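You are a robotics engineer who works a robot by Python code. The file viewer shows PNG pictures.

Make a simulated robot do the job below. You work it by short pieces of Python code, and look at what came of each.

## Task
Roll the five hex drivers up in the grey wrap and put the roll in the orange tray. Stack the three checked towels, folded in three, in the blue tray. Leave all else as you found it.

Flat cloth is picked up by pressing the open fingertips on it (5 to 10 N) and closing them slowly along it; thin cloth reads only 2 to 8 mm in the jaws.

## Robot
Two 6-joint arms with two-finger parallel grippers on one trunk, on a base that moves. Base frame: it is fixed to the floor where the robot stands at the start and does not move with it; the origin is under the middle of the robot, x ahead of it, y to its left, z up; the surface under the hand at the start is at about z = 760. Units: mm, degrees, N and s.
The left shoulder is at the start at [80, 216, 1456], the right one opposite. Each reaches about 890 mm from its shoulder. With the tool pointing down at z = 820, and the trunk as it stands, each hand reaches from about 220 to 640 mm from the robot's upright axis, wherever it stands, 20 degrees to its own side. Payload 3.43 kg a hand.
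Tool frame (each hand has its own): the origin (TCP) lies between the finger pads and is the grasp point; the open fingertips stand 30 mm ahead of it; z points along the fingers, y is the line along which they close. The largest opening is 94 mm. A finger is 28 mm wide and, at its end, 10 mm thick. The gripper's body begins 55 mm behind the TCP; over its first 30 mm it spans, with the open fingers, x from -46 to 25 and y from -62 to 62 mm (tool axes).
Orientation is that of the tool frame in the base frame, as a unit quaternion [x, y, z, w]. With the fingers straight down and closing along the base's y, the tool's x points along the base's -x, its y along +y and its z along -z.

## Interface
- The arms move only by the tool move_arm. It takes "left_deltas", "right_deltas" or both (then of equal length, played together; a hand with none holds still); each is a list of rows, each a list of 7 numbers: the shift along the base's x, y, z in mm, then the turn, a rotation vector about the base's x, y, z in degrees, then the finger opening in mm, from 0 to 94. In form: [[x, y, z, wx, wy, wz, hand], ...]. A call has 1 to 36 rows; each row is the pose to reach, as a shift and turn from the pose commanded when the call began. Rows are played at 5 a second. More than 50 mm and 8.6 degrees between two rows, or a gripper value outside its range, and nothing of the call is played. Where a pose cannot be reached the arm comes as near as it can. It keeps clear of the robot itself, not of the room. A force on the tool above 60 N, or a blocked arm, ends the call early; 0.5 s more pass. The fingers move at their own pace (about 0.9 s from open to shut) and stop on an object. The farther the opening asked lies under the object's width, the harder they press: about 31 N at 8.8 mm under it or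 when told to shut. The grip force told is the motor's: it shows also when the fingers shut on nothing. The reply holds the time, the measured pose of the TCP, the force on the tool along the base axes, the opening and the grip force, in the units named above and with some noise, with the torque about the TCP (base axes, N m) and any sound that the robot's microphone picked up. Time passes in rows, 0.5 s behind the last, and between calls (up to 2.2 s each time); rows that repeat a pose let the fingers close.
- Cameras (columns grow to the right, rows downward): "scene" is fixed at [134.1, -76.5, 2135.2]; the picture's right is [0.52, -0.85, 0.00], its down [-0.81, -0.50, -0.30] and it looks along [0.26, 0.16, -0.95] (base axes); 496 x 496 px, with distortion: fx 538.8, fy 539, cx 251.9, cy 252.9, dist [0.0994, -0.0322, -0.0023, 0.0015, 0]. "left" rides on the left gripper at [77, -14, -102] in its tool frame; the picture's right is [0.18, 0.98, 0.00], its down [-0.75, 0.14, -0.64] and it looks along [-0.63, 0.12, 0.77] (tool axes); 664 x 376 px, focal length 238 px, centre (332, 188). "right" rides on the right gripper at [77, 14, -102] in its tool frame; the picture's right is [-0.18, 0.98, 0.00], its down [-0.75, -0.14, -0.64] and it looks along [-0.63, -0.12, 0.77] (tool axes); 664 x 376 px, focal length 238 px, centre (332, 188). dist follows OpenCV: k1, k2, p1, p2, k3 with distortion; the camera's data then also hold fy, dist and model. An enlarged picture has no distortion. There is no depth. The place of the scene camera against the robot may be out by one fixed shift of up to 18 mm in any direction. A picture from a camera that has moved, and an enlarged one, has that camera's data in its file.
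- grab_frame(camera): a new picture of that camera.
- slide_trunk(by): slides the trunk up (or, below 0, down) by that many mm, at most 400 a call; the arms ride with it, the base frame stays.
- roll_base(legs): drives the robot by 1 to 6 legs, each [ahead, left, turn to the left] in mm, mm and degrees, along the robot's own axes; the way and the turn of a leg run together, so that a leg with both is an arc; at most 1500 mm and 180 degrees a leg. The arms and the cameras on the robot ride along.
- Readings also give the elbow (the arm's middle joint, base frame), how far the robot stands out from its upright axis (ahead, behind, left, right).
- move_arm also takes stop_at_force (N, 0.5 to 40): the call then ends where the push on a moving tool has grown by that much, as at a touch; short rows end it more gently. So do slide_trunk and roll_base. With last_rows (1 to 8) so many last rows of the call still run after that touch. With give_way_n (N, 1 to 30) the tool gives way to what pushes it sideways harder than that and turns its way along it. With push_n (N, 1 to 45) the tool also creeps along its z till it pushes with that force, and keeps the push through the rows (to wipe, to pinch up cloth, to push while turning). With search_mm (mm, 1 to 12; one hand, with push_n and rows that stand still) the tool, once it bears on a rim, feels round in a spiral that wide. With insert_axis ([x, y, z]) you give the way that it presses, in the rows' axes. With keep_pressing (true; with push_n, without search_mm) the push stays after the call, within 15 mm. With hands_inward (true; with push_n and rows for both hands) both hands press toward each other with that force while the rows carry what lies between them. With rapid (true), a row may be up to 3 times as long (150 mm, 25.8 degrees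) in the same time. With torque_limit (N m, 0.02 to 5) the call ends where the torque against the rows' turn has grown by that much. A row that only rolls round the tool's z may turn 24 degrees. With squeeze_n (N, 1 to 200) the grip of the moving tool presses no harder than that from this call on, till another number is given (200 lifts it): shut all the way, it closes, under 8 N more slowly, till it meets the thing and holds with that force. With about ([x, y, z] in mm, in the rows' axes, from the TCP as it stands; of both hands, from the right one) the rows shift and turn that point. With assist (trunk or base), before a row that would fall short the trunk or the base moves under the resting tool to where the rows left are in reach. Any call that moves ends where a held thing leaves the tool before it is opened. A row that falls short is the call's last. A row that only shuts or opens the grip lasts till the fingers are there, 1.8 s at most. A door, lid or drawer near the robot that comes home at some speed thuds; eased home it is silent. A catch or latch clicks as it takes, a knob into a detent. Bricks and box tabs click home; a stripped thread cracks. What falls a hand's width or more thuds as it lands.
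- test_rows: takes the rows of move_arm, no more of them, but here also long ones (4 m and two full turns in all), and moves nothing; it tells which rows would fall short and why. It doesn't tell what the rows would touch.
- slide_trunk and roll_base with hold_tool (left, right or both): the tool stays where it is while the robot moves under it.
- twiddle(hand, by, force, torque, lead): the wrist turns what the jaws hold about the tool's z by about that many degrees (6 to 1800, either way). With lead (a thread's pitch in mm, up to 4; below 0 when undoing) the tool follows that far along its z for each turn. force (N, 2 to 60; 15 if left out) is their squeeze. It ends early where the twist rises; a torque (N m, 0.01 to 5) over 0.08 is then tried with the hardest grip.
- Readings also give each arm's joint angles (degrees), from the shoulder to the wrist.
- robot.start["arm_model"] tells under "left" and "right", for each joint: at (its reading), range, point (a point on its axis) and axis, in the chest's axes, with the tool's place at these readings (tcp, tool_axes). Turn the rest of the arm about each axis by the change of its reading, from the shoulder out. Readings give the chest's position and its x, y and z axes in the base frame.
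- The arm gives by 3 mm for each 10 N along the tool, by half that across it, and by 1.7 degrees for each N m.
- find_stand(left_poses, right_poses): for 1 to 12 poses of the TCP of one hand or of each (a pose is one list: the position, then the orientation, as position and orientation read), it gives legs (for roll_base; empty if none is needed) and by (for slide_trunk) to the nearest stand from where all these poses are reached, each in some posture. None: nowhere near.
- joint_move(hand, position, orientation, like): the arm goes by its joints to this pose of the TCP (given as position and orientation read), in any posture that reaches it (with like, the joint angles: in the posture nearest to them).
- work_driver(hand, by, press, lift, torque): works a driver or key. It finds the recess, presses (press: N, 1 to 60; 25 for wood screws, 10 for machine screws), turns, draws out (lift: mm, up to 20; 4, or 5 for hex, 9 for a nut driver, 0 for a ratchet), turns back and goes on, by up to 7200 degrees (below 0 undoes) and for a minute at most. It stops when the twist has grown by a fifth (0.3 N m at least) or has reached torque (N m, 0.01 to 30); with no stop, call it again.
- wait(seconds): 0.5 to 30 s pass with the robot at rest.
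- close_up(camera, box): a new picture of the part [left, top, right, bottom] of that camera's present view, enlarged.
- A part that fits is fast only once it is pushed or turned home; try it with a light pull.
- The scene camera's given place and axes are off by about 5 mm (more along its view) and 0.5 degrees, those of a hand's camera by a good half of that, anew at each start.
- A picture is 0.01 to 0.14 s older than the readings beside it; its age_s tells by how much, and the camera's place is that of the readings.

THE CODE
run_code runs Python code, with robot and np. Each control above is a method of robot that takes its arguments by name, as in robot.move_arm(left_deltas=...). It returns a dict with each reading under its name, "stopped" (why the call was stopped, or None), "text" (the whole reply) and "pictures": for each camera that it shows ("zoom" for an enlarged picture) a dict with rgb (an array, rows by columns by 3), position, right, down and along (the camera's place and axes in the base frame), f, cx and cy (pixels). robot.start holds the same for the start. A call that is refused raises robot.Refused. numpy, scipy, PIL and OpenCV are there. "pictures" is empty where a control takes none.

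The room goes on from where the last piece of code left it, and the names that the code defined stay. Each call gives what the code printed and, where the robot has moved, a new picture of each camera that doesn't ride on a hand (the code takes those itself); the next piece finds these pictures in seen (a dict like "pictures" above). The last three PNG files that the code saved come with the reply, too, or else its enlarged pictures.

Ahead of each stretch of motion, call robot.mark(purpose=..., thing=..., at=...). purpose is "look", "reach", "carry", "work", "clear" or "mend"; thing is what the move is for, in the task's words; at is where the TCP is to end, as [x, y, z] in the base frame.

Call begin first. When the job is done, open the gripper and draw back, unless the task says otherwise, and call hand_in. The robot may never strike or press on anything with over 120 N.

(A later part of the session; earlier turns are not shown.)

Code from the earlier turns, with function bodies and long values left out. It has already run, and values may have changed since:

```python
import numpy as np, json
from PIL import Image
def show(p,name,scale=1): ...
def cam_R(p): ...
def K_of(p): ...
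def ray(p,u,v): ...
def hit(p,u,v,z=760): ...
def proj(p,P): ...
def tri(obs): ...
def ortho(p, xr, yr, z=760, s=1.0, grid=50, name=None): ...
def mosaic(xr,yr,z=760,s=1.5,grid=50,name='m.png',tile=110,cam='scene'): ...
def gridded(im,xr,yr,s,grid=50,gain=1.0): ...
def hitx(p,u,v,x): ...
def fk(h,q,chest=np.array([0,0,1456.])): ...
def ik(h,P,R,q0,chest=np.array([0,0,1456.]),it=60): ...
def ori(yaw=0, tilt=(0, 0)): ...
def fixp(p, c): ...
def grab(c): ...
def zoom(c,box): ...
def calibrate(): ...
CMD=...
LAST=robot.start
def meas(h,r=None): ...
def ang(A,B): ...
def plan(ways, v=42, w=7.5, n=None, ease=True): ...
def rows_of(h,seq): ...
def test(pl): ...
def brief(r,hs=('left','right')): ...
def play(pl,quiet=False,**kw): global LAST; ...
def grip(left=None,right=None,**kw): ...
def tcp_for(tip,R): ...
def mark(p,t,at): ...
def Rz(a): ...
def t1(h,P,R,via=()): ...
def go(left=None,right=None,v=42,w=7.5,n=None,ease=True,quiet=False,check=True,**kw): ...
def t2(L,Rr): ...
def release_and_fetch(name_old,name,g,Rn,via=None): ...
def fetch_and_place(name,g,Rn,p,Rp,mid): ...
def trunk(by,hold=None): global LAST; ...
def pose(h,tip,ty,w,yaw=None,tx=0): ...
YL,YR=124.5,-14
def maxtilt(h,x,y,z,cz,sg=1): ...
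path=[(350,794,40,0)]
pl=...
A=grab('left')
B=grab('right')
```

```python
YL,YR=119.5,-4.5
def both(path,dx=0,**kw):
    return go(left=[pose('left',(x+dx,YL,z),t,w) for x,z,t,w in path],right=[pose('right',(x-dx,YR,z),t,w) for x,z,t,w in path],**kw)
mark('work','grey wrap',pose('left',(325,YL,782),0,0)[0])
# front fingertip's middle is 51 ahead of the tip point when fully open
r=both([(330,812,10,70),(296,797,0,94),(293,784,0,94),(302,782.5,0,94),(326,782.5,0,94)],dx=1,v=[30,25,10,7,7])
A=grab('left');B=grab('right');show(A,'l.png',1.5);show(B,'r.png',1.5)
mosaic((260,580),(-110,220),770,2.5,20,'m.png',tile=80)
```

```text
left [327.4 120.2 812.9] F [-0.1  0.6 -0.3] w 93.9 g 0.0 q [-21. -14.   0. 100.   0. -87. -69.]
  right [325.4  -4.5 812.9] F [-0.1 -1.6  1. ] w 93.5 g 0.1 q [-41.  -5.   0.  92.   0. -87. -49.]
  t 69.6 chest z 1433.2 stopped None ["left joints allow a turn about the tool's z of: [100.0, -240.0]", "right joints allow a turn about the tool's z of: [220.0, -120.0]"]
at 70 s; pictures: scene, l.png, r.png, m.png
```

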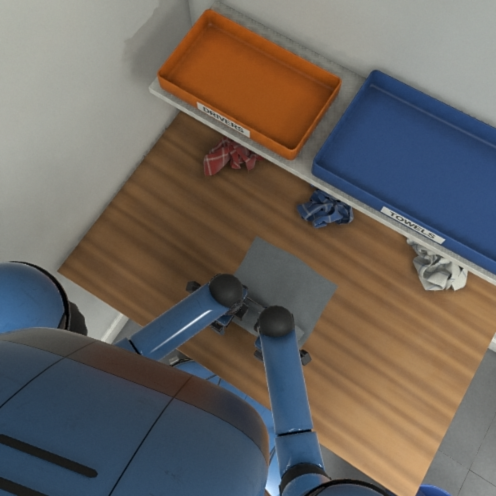

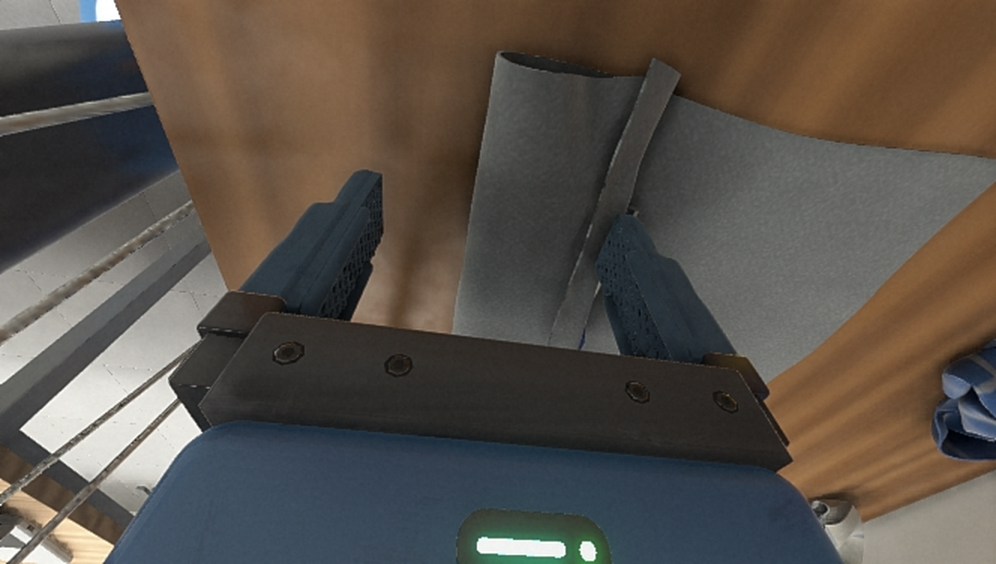

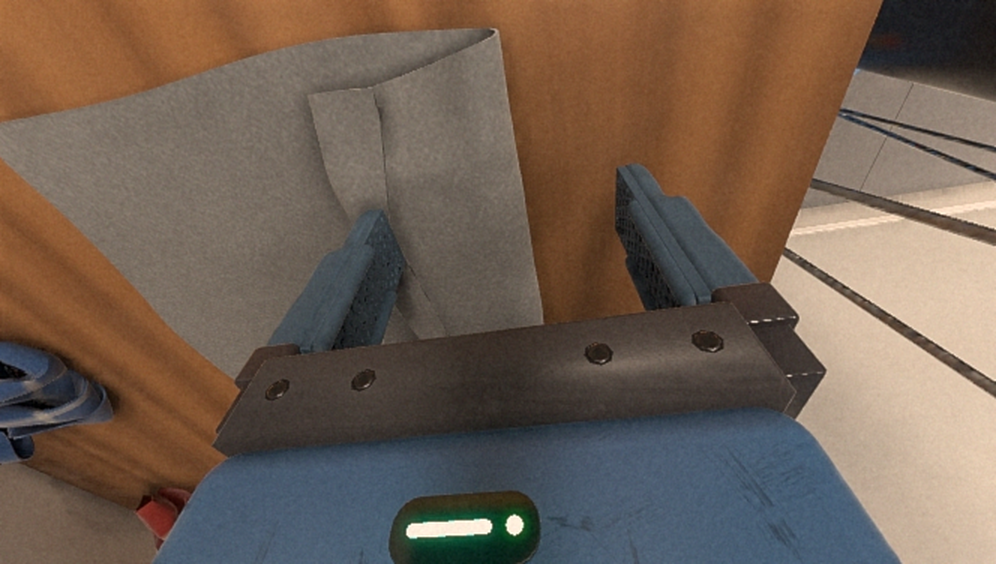

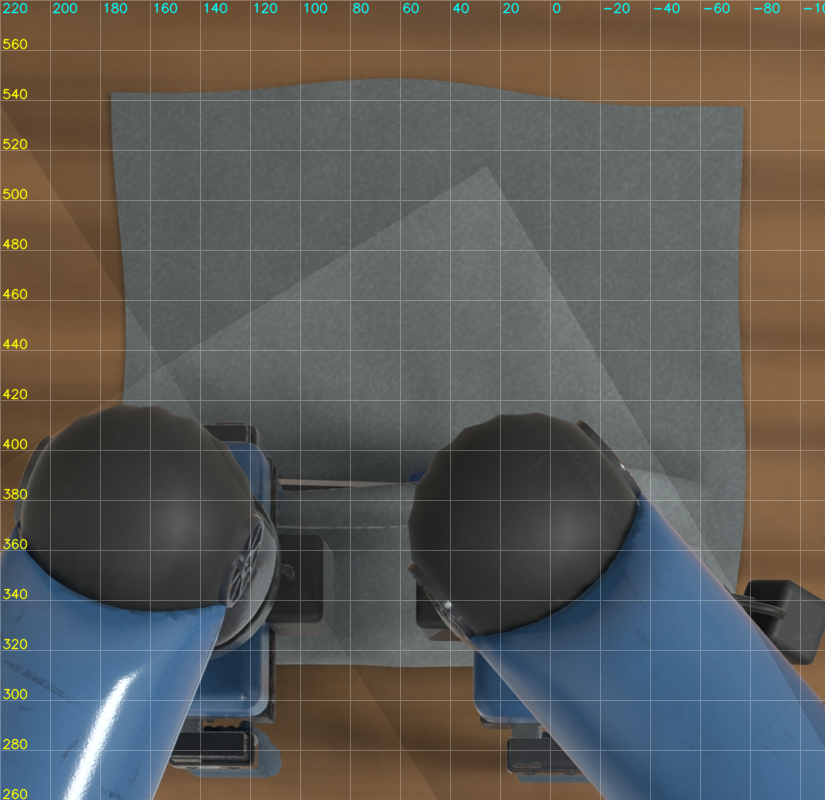

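```python
mark('work','grey wrap',pose('left',(338,YL,765),0,0)[0])
r=both([(340,785,0,94),(354,781,0,94),(355,764.5,0,94)],v=[10,10,8],quiet=True)
def seq(path): return {h:[pose(h,(x,Y,z),t,w) for x,z,t,w in path] for h,Y in(('left',YL),('right',YR))}
path=[(min(355,312+w/2),764.5,0,w) for w in (86,79,72,65,58,51,44,44)]
r=play(seq(path),squeeze_n=16)
A=grab('left');B=grab('right');show(A,'l.png',1.5);show(B,'r.png',1.5)
mosaic((260,580),(-110,220),770,2.5,20,'m.png',tile=80)
```

```text
left [334.4 120.1 795.3] F [ 2.   0.2 -0.8] w 43.9 g 0.3 q [-20. -12.   0.  96.   0. -84. -70.]
  right [334.   -5.1 795.3] F [ 0.2 -1.3  1.7] w 46.1 g 0.4 q [-40.  -3.   0.  87.  -0. -84. -50.]
  t 74.2 chest z 1433.1 stopped None ["left joints allow a turn about the tool's z of: [100.0, -240.0]", "right joints allow a turn about the tool's z of: [220.0, -120.0]", 'heard: thud']
at 83 s; pictures: scene, l.png, r.png, m.png
```

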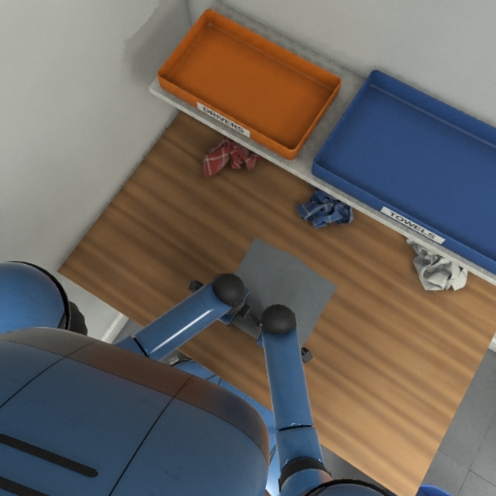

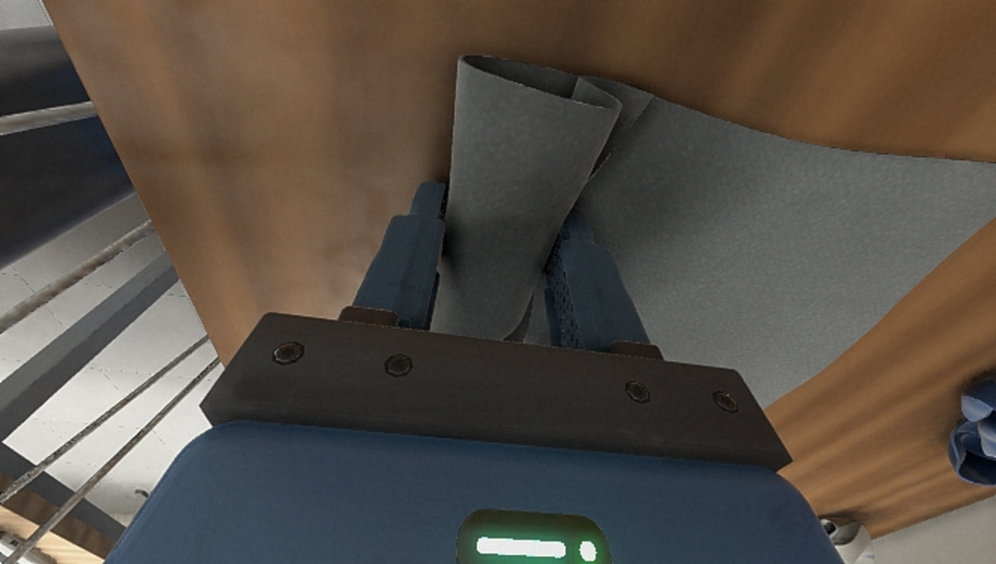

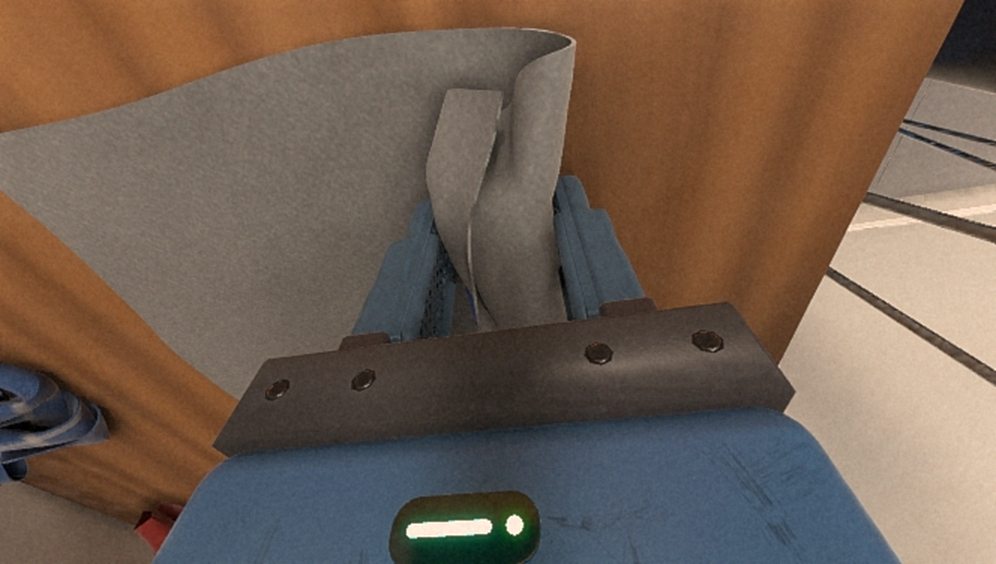

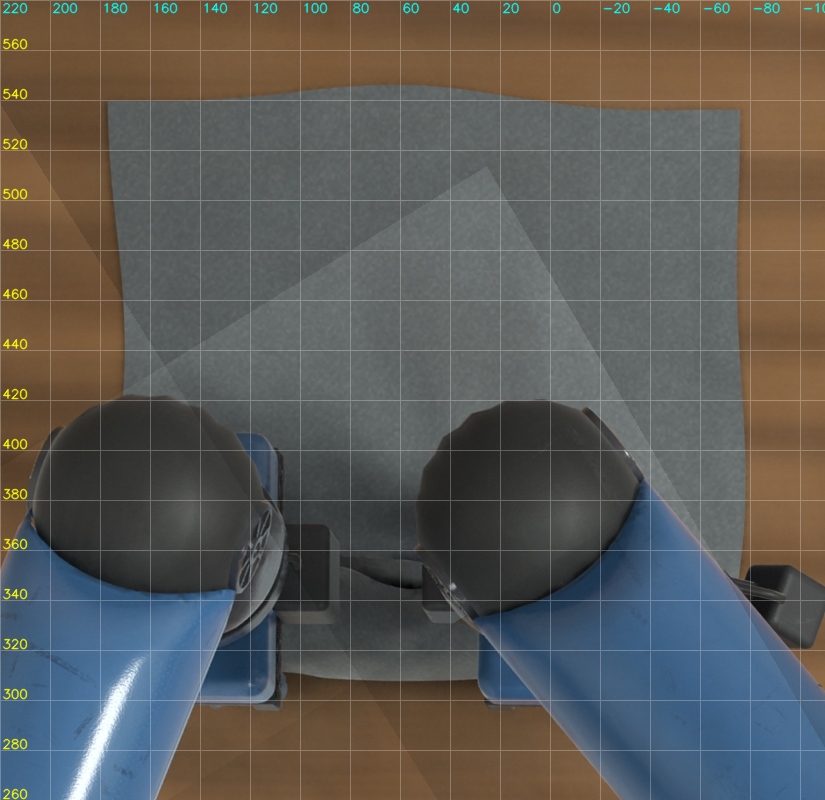

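```python
A=zoom('left',[200,0,560,240]);B=zoom('right',[150,0,510,240]);show(A,'l.png',2);show(B,'r.png',2)
mosaic((160,800),(-500,600),760,1.2,50,'m.png',tile=130)
```

```text
at 84 s; pictures: l.png, r.png, m.png
```

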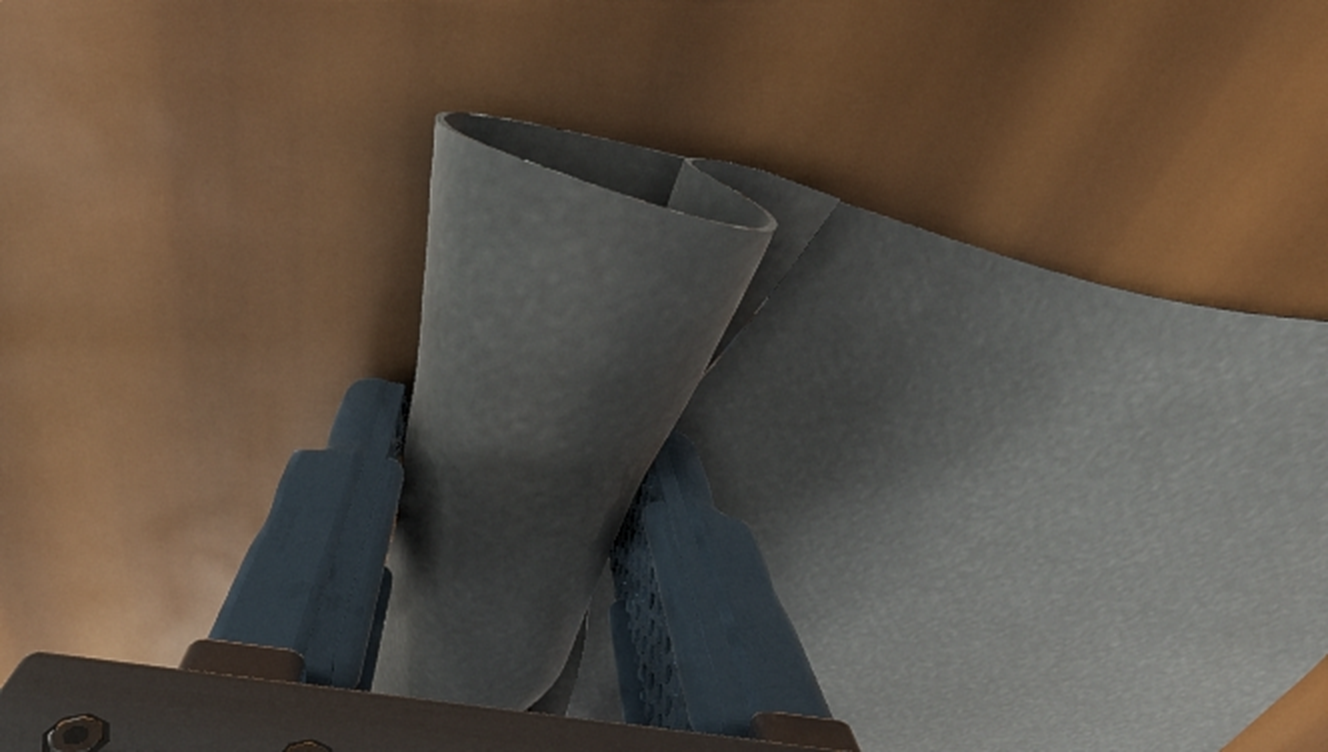

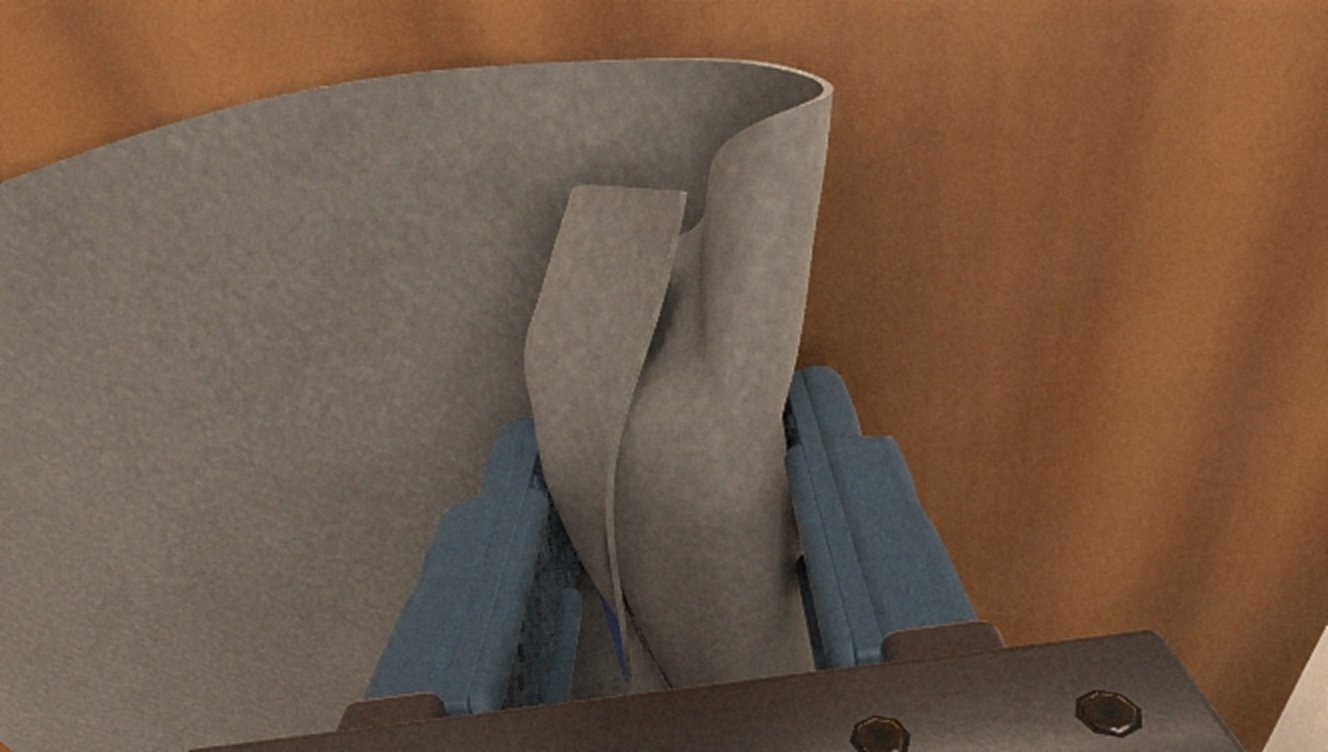

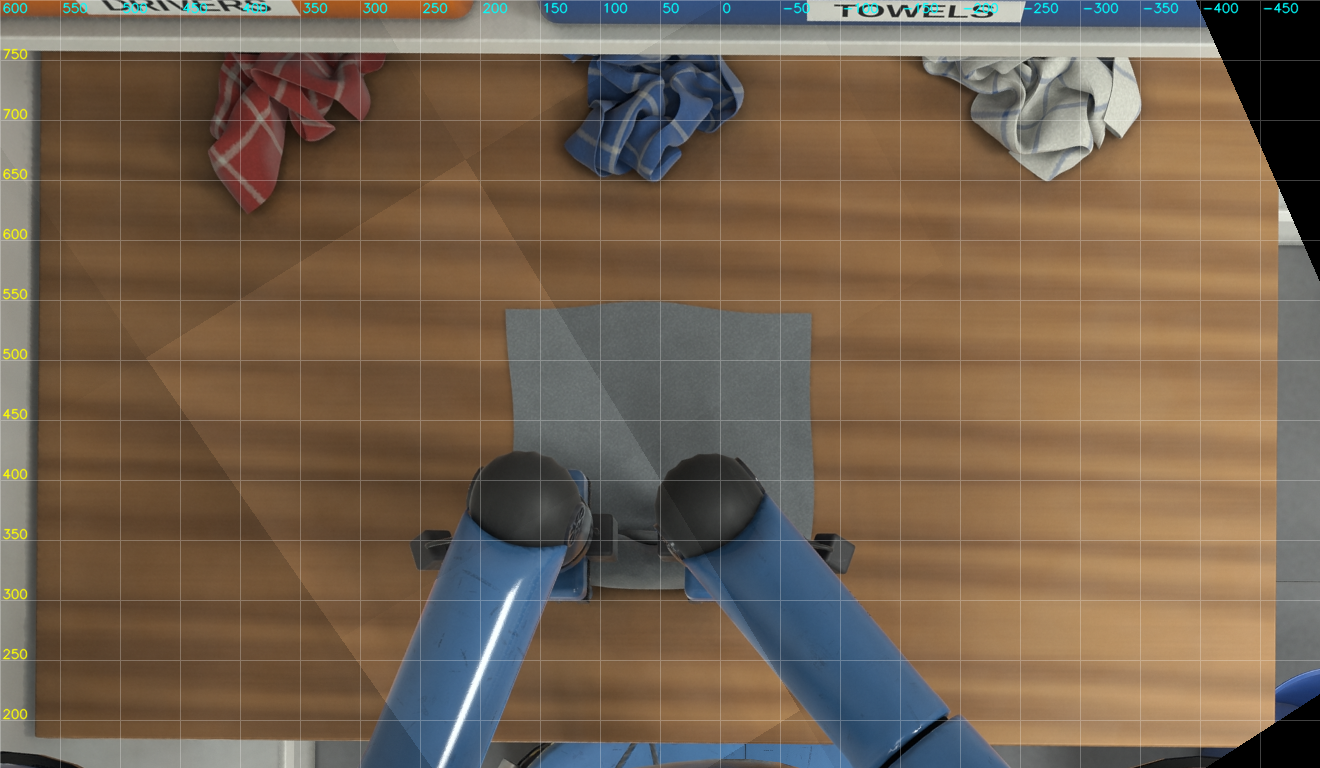

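```python
A=zoom('scene',[380,310,496,496]);show(A,'a.png',1.6)
B=zoom('scene',[40,260,220,440]);show(B,'b.png',1.6)
C=zoom('scene',[190,360,330,496]);show(C,'c.png',1.6)
print(LAST['text'])
```

```text
clock: 74.2
left_position: [334.4, 120.1, 795.3]
left_orientation: [0.709, 0.705, -0.001, 0.0]
left_contact_force: [2.0, 0.2, -0.8]
left_torque: [0.09, 0.32, 0.17]
left_width: 43.9
left_grasp_force: 0.3
left_joint angles: [-20.5, -12.1, 0.0, 96.0, 0.1, -83.9, -69.7]
left_elbow: [43.0, 230.0, 1071.0]
right_position: [334.0, -5.1, 795.3]
right_orientation: [-0.705, 0.709, -0.001, 0.002]
right_contact_force: [0.2, -1.3, 1.7]
right_torque: [0.41, -0.05, 0.13]
right_width: 46.1
right_grasp_force: 0.4
right_joint angles: [-39.7, -3.2, 0.0, 87.4, -0.1, -84.0, -50.0]
right_elbow: [93.0, -205.0, 1069.0]
left joints allow a turn about the tool's z of: [100.0, -240.0]
right joints allow a turn about the tool's z of: [220.0, -120.0]
trunk travel left (down, up): [-765.0, 75.0]
robot x, y, heading: [2.8, -0.1, -0.2]
stands out: [390.0, 330.0, 310.0, 310.0]
chest position: [0.2, 0.0, 1433.1]
chest axes: [[1.0, 0.0, -0.0002], [0.0, 1.0, 0.0], [0.0002, 0.0, 1.0]]
heard: thud
at 84 s; pictures: a.png, b.png, c.png
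```

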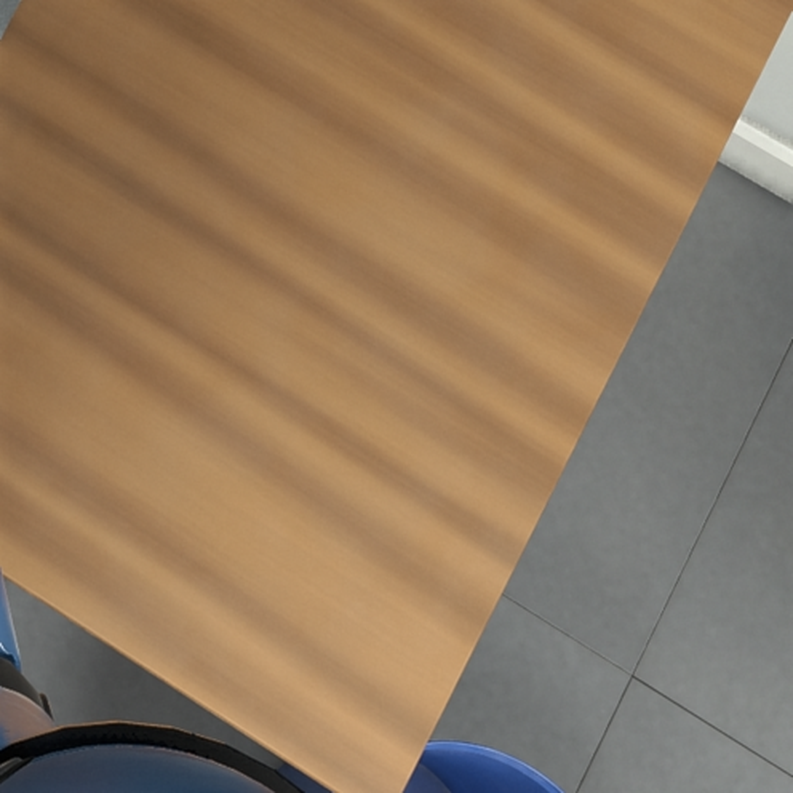

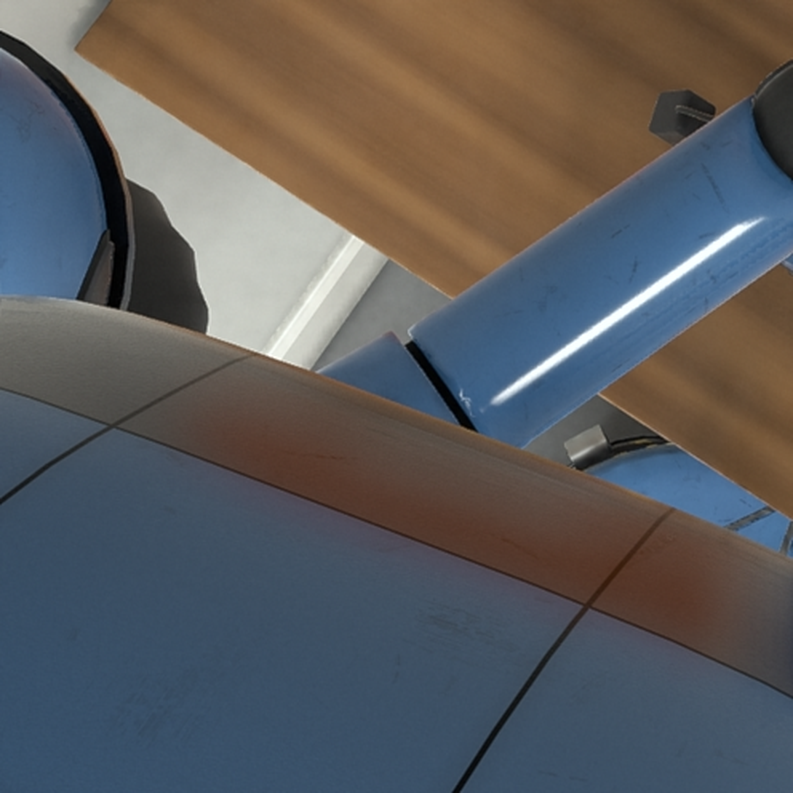

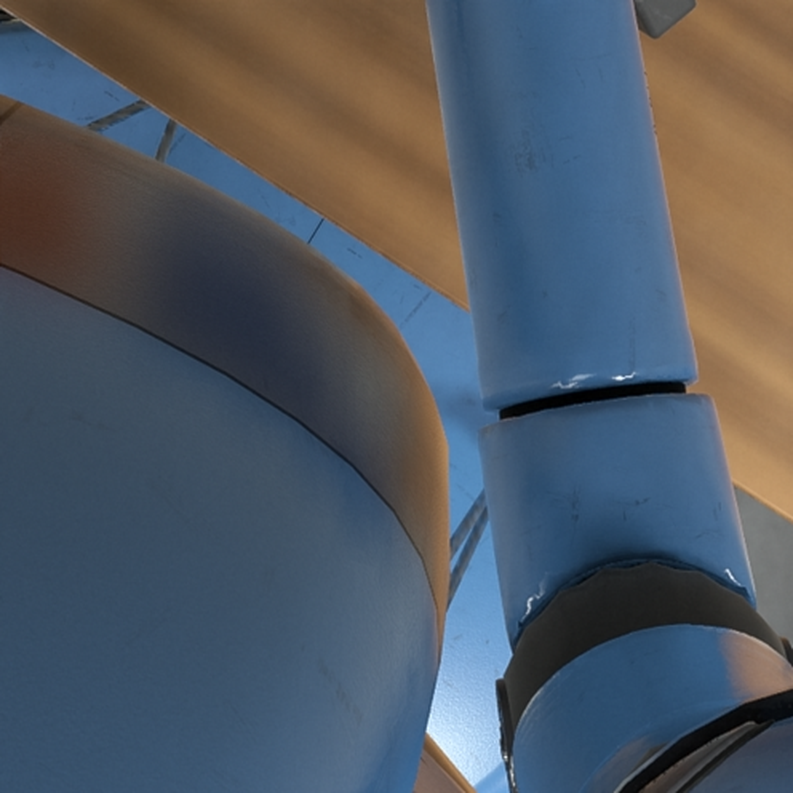

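```python
mark('work','grey wrap with the drivers',pose('left',(334,YL,785),45,0)[0])
r=grip(left=0,right=0,squeeze_n=10)
A=zoom('left',[200,0,560,240]);B=zoom('right',[150,0,510,240]);show(A,'l.png',1.5);show(B,'r.png',1.5)
```

```text
left [333.5 119.7 794.8] F [-1.4 -0.6  0.4] w 40.0 g 8.0 q [-21. -12.   0.  96.  -0. -84. -70.]
  right [335.   -5.  794.8] F [ 3.9 -0.3  2.1] w 45.4 g 12.8 q [-40.  -3.   0.  87.  -0. -84. -50.]
  t 85.7 chest z 1433.2 stopped None ["left joints allow a turn about the tool's z of: [100.0, -240.0]", "right joints allow a turn about the tool's z of: [220.0, -120.0]"]
at 86 s; pictures: scene, l.png, r.png
```

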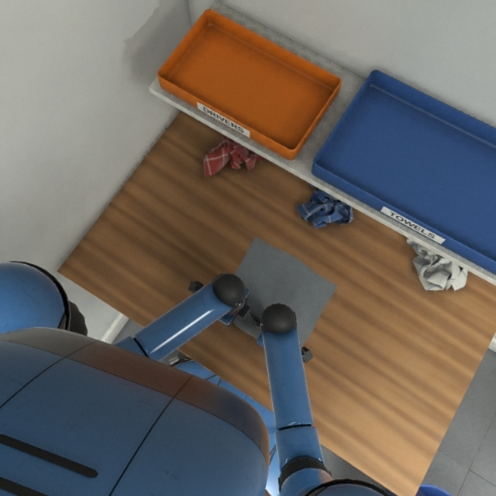

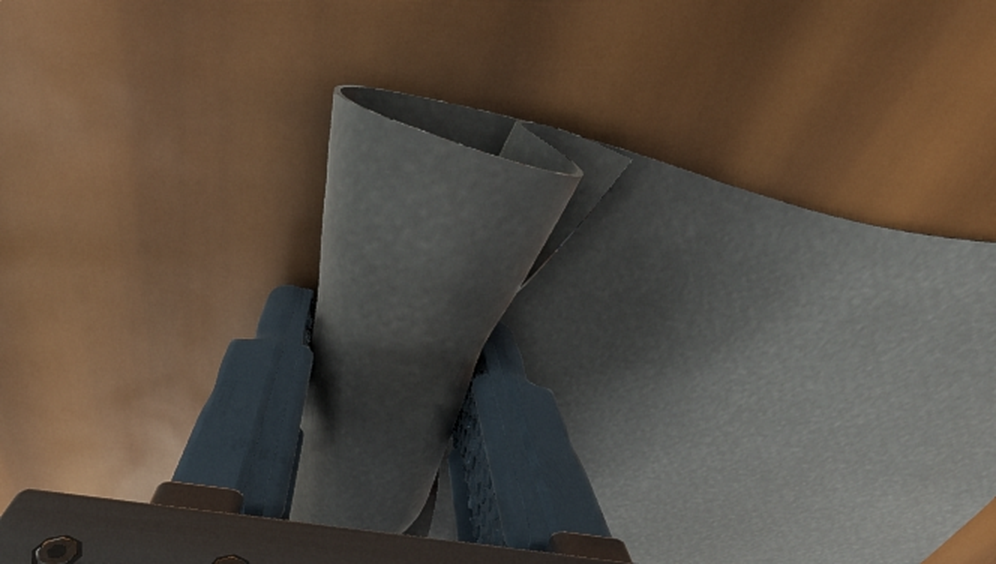

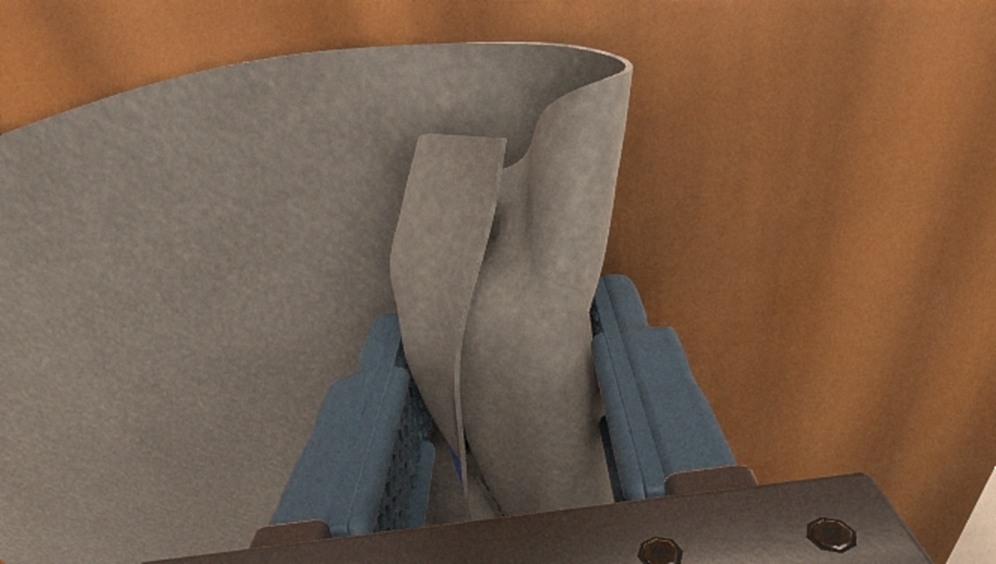

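```python
def cpose(h,c,t,w,a=12,off=0):
    # c: (x,z) of the roll's middle; fingertips reach a beyond it; off shifts the jaws forward along their closing line
    Y=YL if h=='left' else YR
    R=ori(-90 if h=='left' else 90,(0,t));fw=np.array([np.cos(np.radians(t)),0,-np.sin(np.radians(t))])
    return (tcp_for(np.array([c[0],Y,c[1]])+a*R[:,2]+off*fw,R),R,w)
def zmin(t,w,a,th=8): return 763+(w/2+th)*abs(np.sin(np.radians(t)))+a*np.cos(np.radians(t))
for xe in (345,352,360):
  for te in (42,45,48):
    pl={h:[cpose(h,(334+(xe-334)*f,max(777,zmin(te*f,45,12))),te*f,0) for f in np.linspace(0,1,9)[1:]] for h in('left','right')}
    print(xe,te,test(pl)[:150])
```

```text
345 42 every row is in reach
345 45 every row is in reach
345 48 every row is in reach
352 42 every row is in reach
352 45 every row is in reach
352 48 every row is in reach
360 42 every row is in reach
360 45 every row is in reach
360 48 right hand would fall short: row 8 (row 8: the arm is stretched; short by 3.0 mm and 3.0 degrees; the last pose is in reach with the trunk moved by -5
at 86 s; pictures: scene
```

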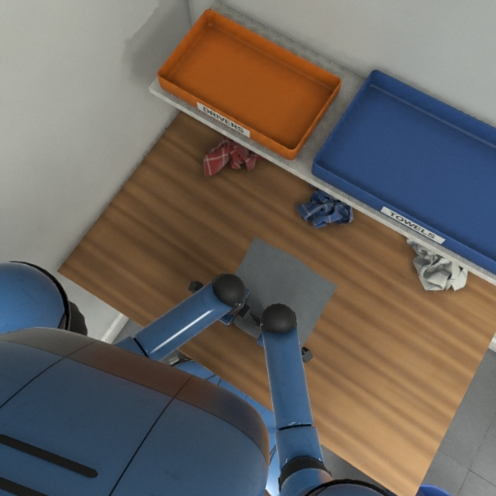

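```python
te=47;xe=342
fs=[.07,.19,.32,.45,.58,.71,.84,.94,1]
pl={h:[cpose(h,(334+(xe-334)*f,max(777,zmin(te*f,45,12))),te*f,0) for f in fs] for h in('left','right')}
print(test(pl),zmin(te,45,12))
mark('work','grey wrap with the drivers',pl['left'][-1][0])
r=play(pl)
def look3(tag=''):
    A=zoom('left',[170,0,590,260]);B=zoom('right',[100,0,520,260])
    Image.fromarray(np.hstack([A['rgb'],B['rgb']]).astype(np.uint8)).save('lr.png')
    mosaic((260,580),(-110,220),770,2.5,20,'m.png',tile=130)
look3()
```

```text
every row is in reach 793.4902682201346
  left [355.1 119.8 806.4] F [-2.1  0.5  0.9] w 38.1 g 7.1 q [ -13.   20.    0.   47.   10. -113.  -78.]
  right [356.2  -4.7 806.5] F [4.8 0.  2.4] w 46.8 g 10.8 q [ -26.   33.    0.   24.   19. -100.  -68.]
  t 88.4 chest z 1433.1 stopped None ["left joints allow a turn about the tool's z of: [90.0, -250.0]", "right joints allow a turn about the tool's z of: [240.0, -100.0]"]
at 88 s; pictures: scene, lr.png, m.png
```

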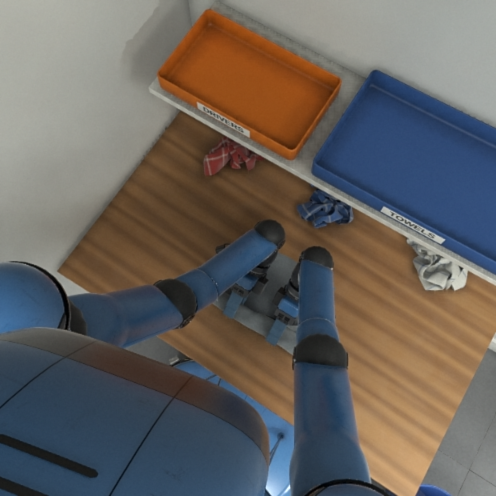

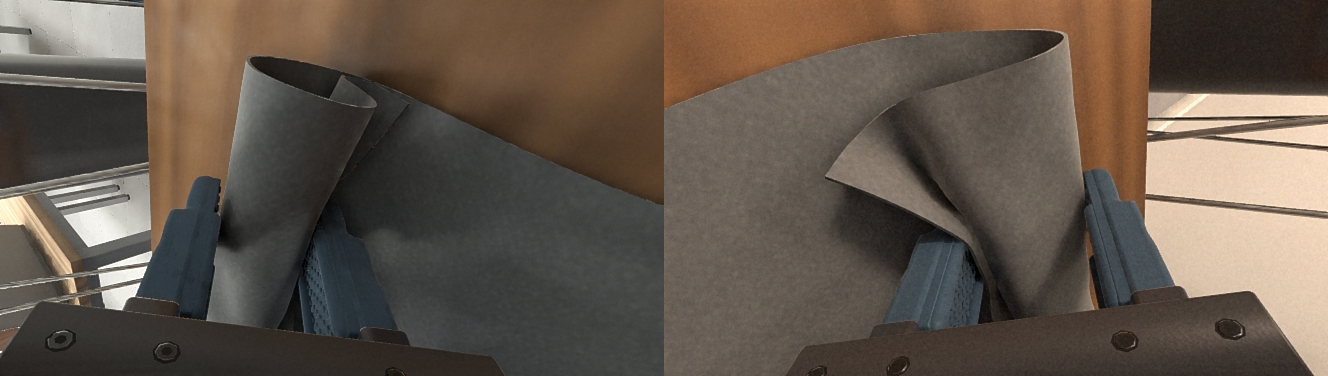

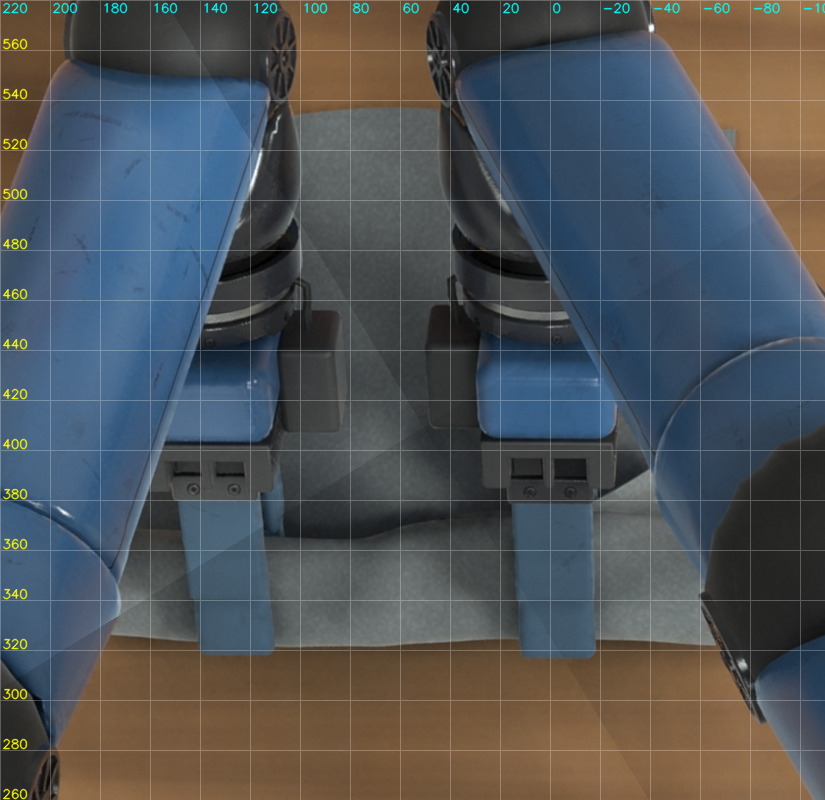

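```python
def regrip(h,cx,cz0,t0,w0,t1,a0=12,a1=11,wo=60,czmin=776,sq=10):
    s=[cpose(h,(cx,cz0),t0,wo,a0,-(wo-w0)/2+1)]*2
    n=int(np.ceil((t0-t1)/7.8))
    for k in range(1,n+1):
        f=k/n;t=t0+(t1-t0)*f;off=min(0,(-(wo-w0)/2+1)*(1-k/3));a=a0+(a1-a0)*f-3*np.sin(np.pi*min(1,f*1.4))
        st=np.sin(np.radians(t))
        cz=max(czmin,763.7+(wo/2+8+(off if t>0 else 0))*abs(st)+a*np.cos(np.radians(t)))
        s.append(cpose(h,(cx,min(cz,max(cz0,czmin)+1)),t,wo,a,off))
    czf=max(czmin,763.5+(44/2+8)*abs(np.sin(np.radians(t1)))+a1*np.cos(np.radians(t1)))
    s+=[cpose(h,(cx,(cz+czf)/2),t1,50,a1),cpose(h,(cx,czf),t1,0,a1),cpose(h,(cx,czf),t1,0,a1)]
    pl={h:s};t=test(pl);assert 'every row' in t,t
    mark('reach','grey wrap with the drivers',s[-1][0])
    r=play(pl,squeeze_n=sq);return czf
cz=regrip('left',341,793.5,47,38,-5)
look3()
```

```text
left [349.3 119.8 810.1] F [ 1.1 -0.2  0.6] w 59.7 g 0.2 q [ -14.    9.    0.   70.    8. -111.  -75.]
  t 90.3 chest z 1433.2 stopped stopped in row 4 (right hand): the held thing left the tool; the commanded pose is now the measured one ["left joints allow a turn about the tool's z of: [90.0, -240.0]", 'stopped in row 4 (right hand): the held thing left the tool; the commanded pose is now the measured one']
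at 92 s; pictures: scene, lr.png, m.png
```

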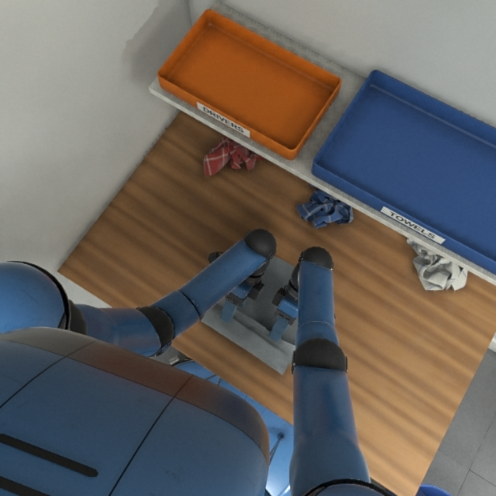

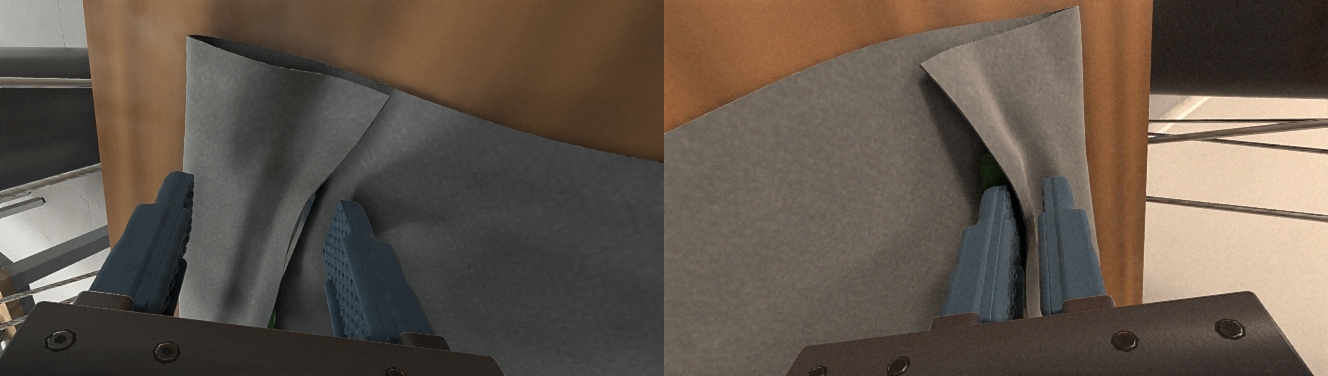

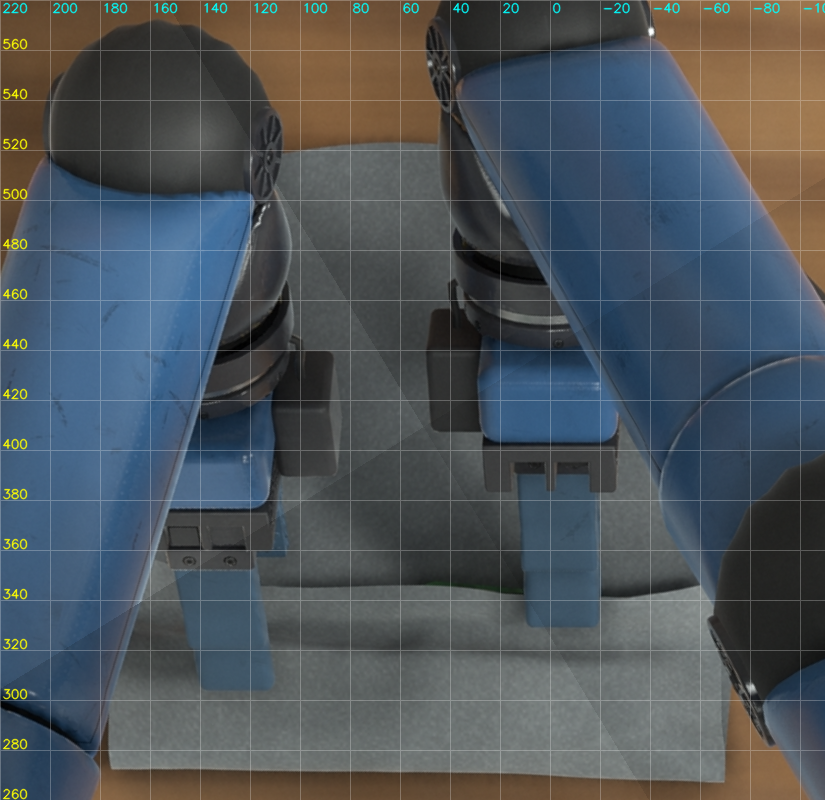

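```python
r=robot.grab_frame(camera='right');print({k:v for k,v in r.items() if k!='pictures'})
brief(LAST)
A=zoom('left',[200,0,500,230]);B=zoom('right',[230,0,450,220]);show(A,'l.png',2);show(B,'r.png',2)
mosaic((250,400),(-90,200),775,4,10,'m.png',tile=70)
```

```text
{'stopped': None, 'text': 'taken', 'taken': ''}
  left [349.3 119.8 810.1] F [ 1.1 -0.2  0.6] w 59.7 g 0.2 q [ -14.    9.    0.   70.    8. -111.  -75.]
  right [355.3  -5.  806.8] F [2.3 0.9 2.2] w 25.6 g 0.0 q [ -26.   32.    0.   26.   19. -101.  -67.]
  t 90.3 chest z 1433.2 stopped stopped in row 4 (right hand): the held thing left the tool; the commanded pose is now the measured one ["left joints allow a turn about the tool's z of: [90.0, -240.0]", 'stopped in row 4 (right hand): the held thing left the tool; the commanded pose is now the measured one']
at 92 s; pictures: l.png, r.png, m.png
```

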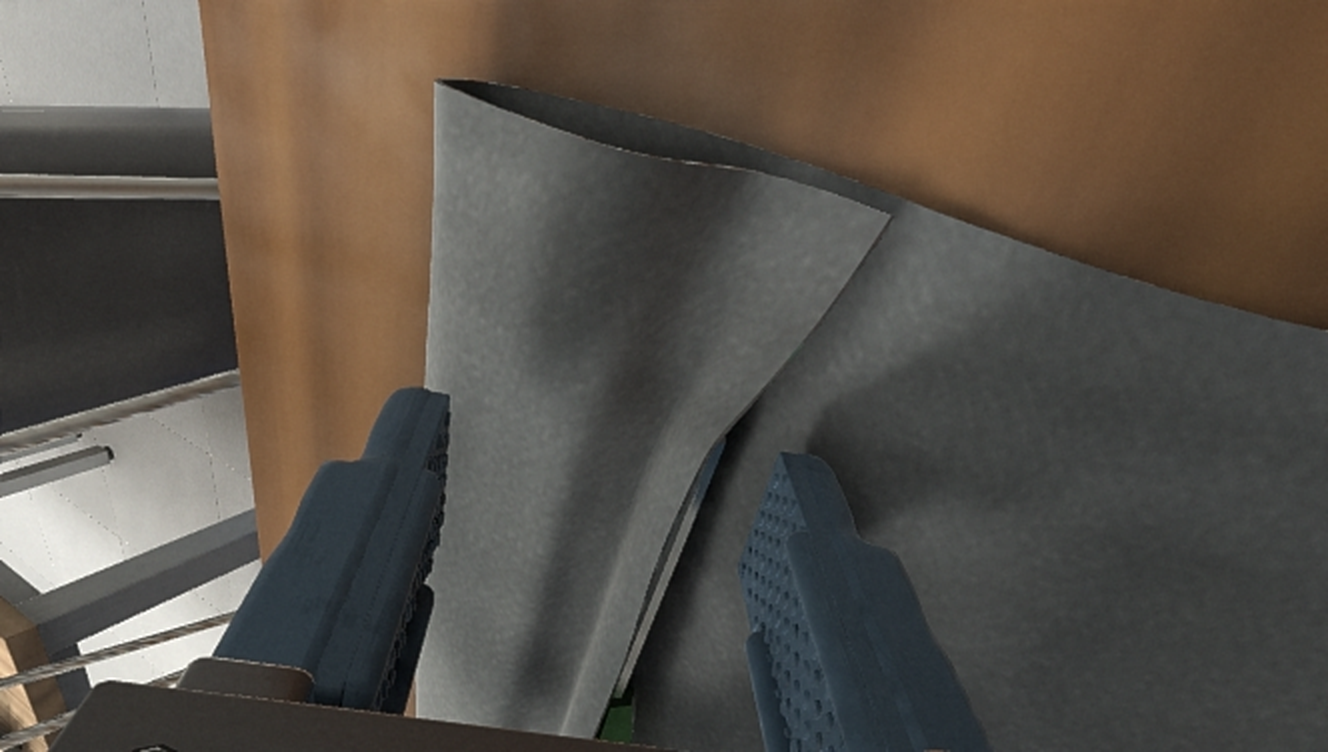

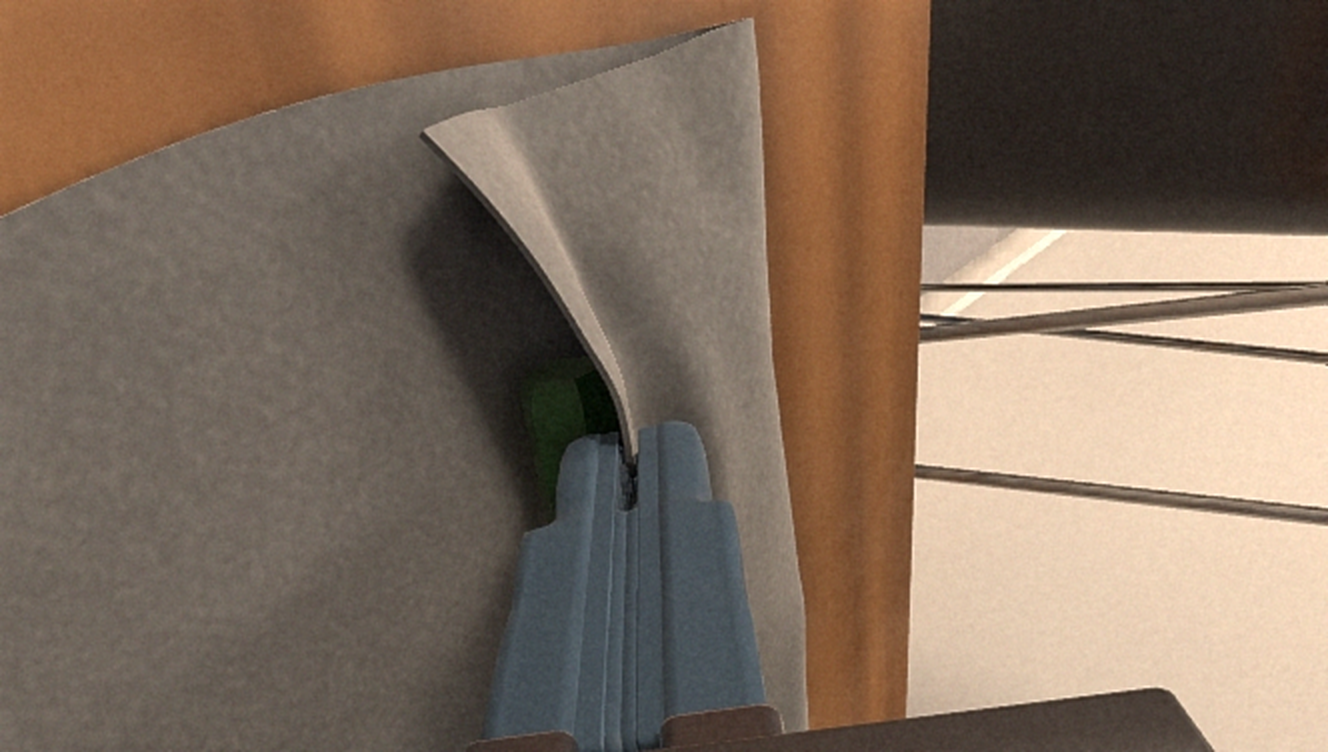

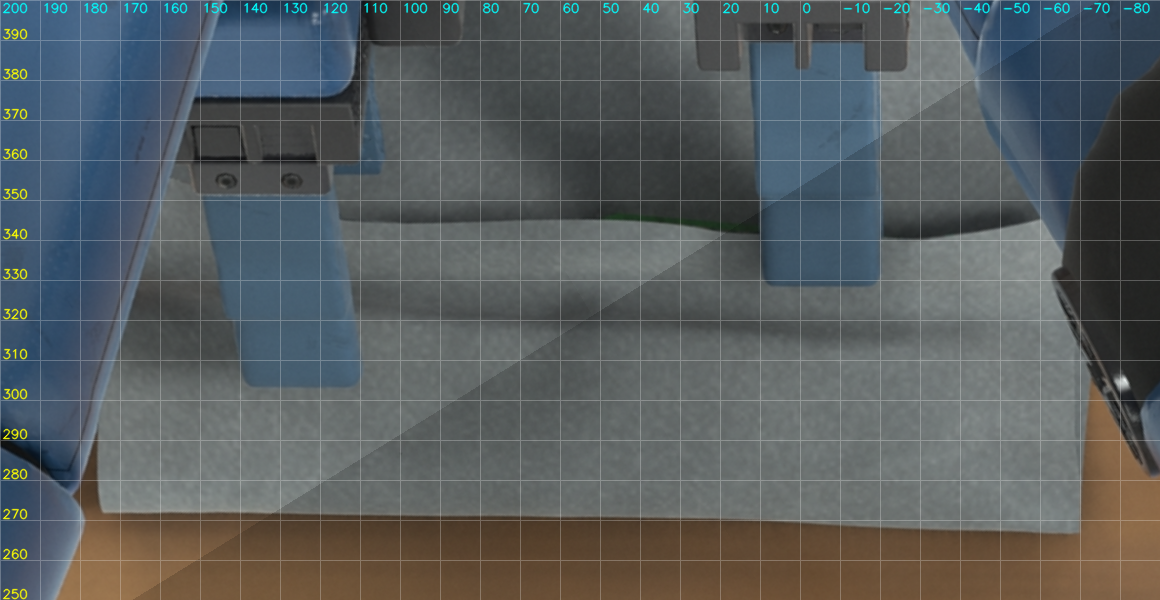

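```python
CMD['right'][2]=0
P,R=meas('right');print('tip',P+30*R[:,2])
mark('mend','grey wrap',pose('right',(338,YR,812),45,0)[0])
r=go(right=[pose('right',(334,YR,800),46,0),pose('right',(336,YR,814),45,0)],left=[cpose('left',(338,800),30,60,8),cpose('left',(335,812),22,60,8)],v=9,w=4,squeeze_n=30)
A=zoom('right',[200,0,460,200]);a=np.clip((A['rgb']/255.)**0.55*255,0,255).astype(np.uint8);Image.fromarray(a).resize((1328,752)).save('r.png')
A=zoom('left',[200,0,500,230]);a=np.clip((A['rgb']/255.)**0.55*255,0,255).astype(np.uint8);Image.fromarray(a).resize((1328,752)).save('l.png')
```

```text
tip [333.4  -5.  786.2]
  left [343.7 119.2 832.5] F [ 0.7  1.1 -0.6] w 59.5 g 0.1 q [ -16.    0.    0.   88.    6. -109.  -73.]
  right [357.5  -4.8 836.5] F [0.8 0.7 0.5] w 2.0 g 31.0 q [ -27.   24.    0.   47.   20. -112.  -63.]
  t 93.7 chest z 1433.2 stopped None ["left joints allow a turn about the tool's z of: [90.0, -240.0]", "right joints allow a turn about the tool's z of: [230.0, -110.0]"]
at 94 s; pictures: scene, r.png, l.png
```

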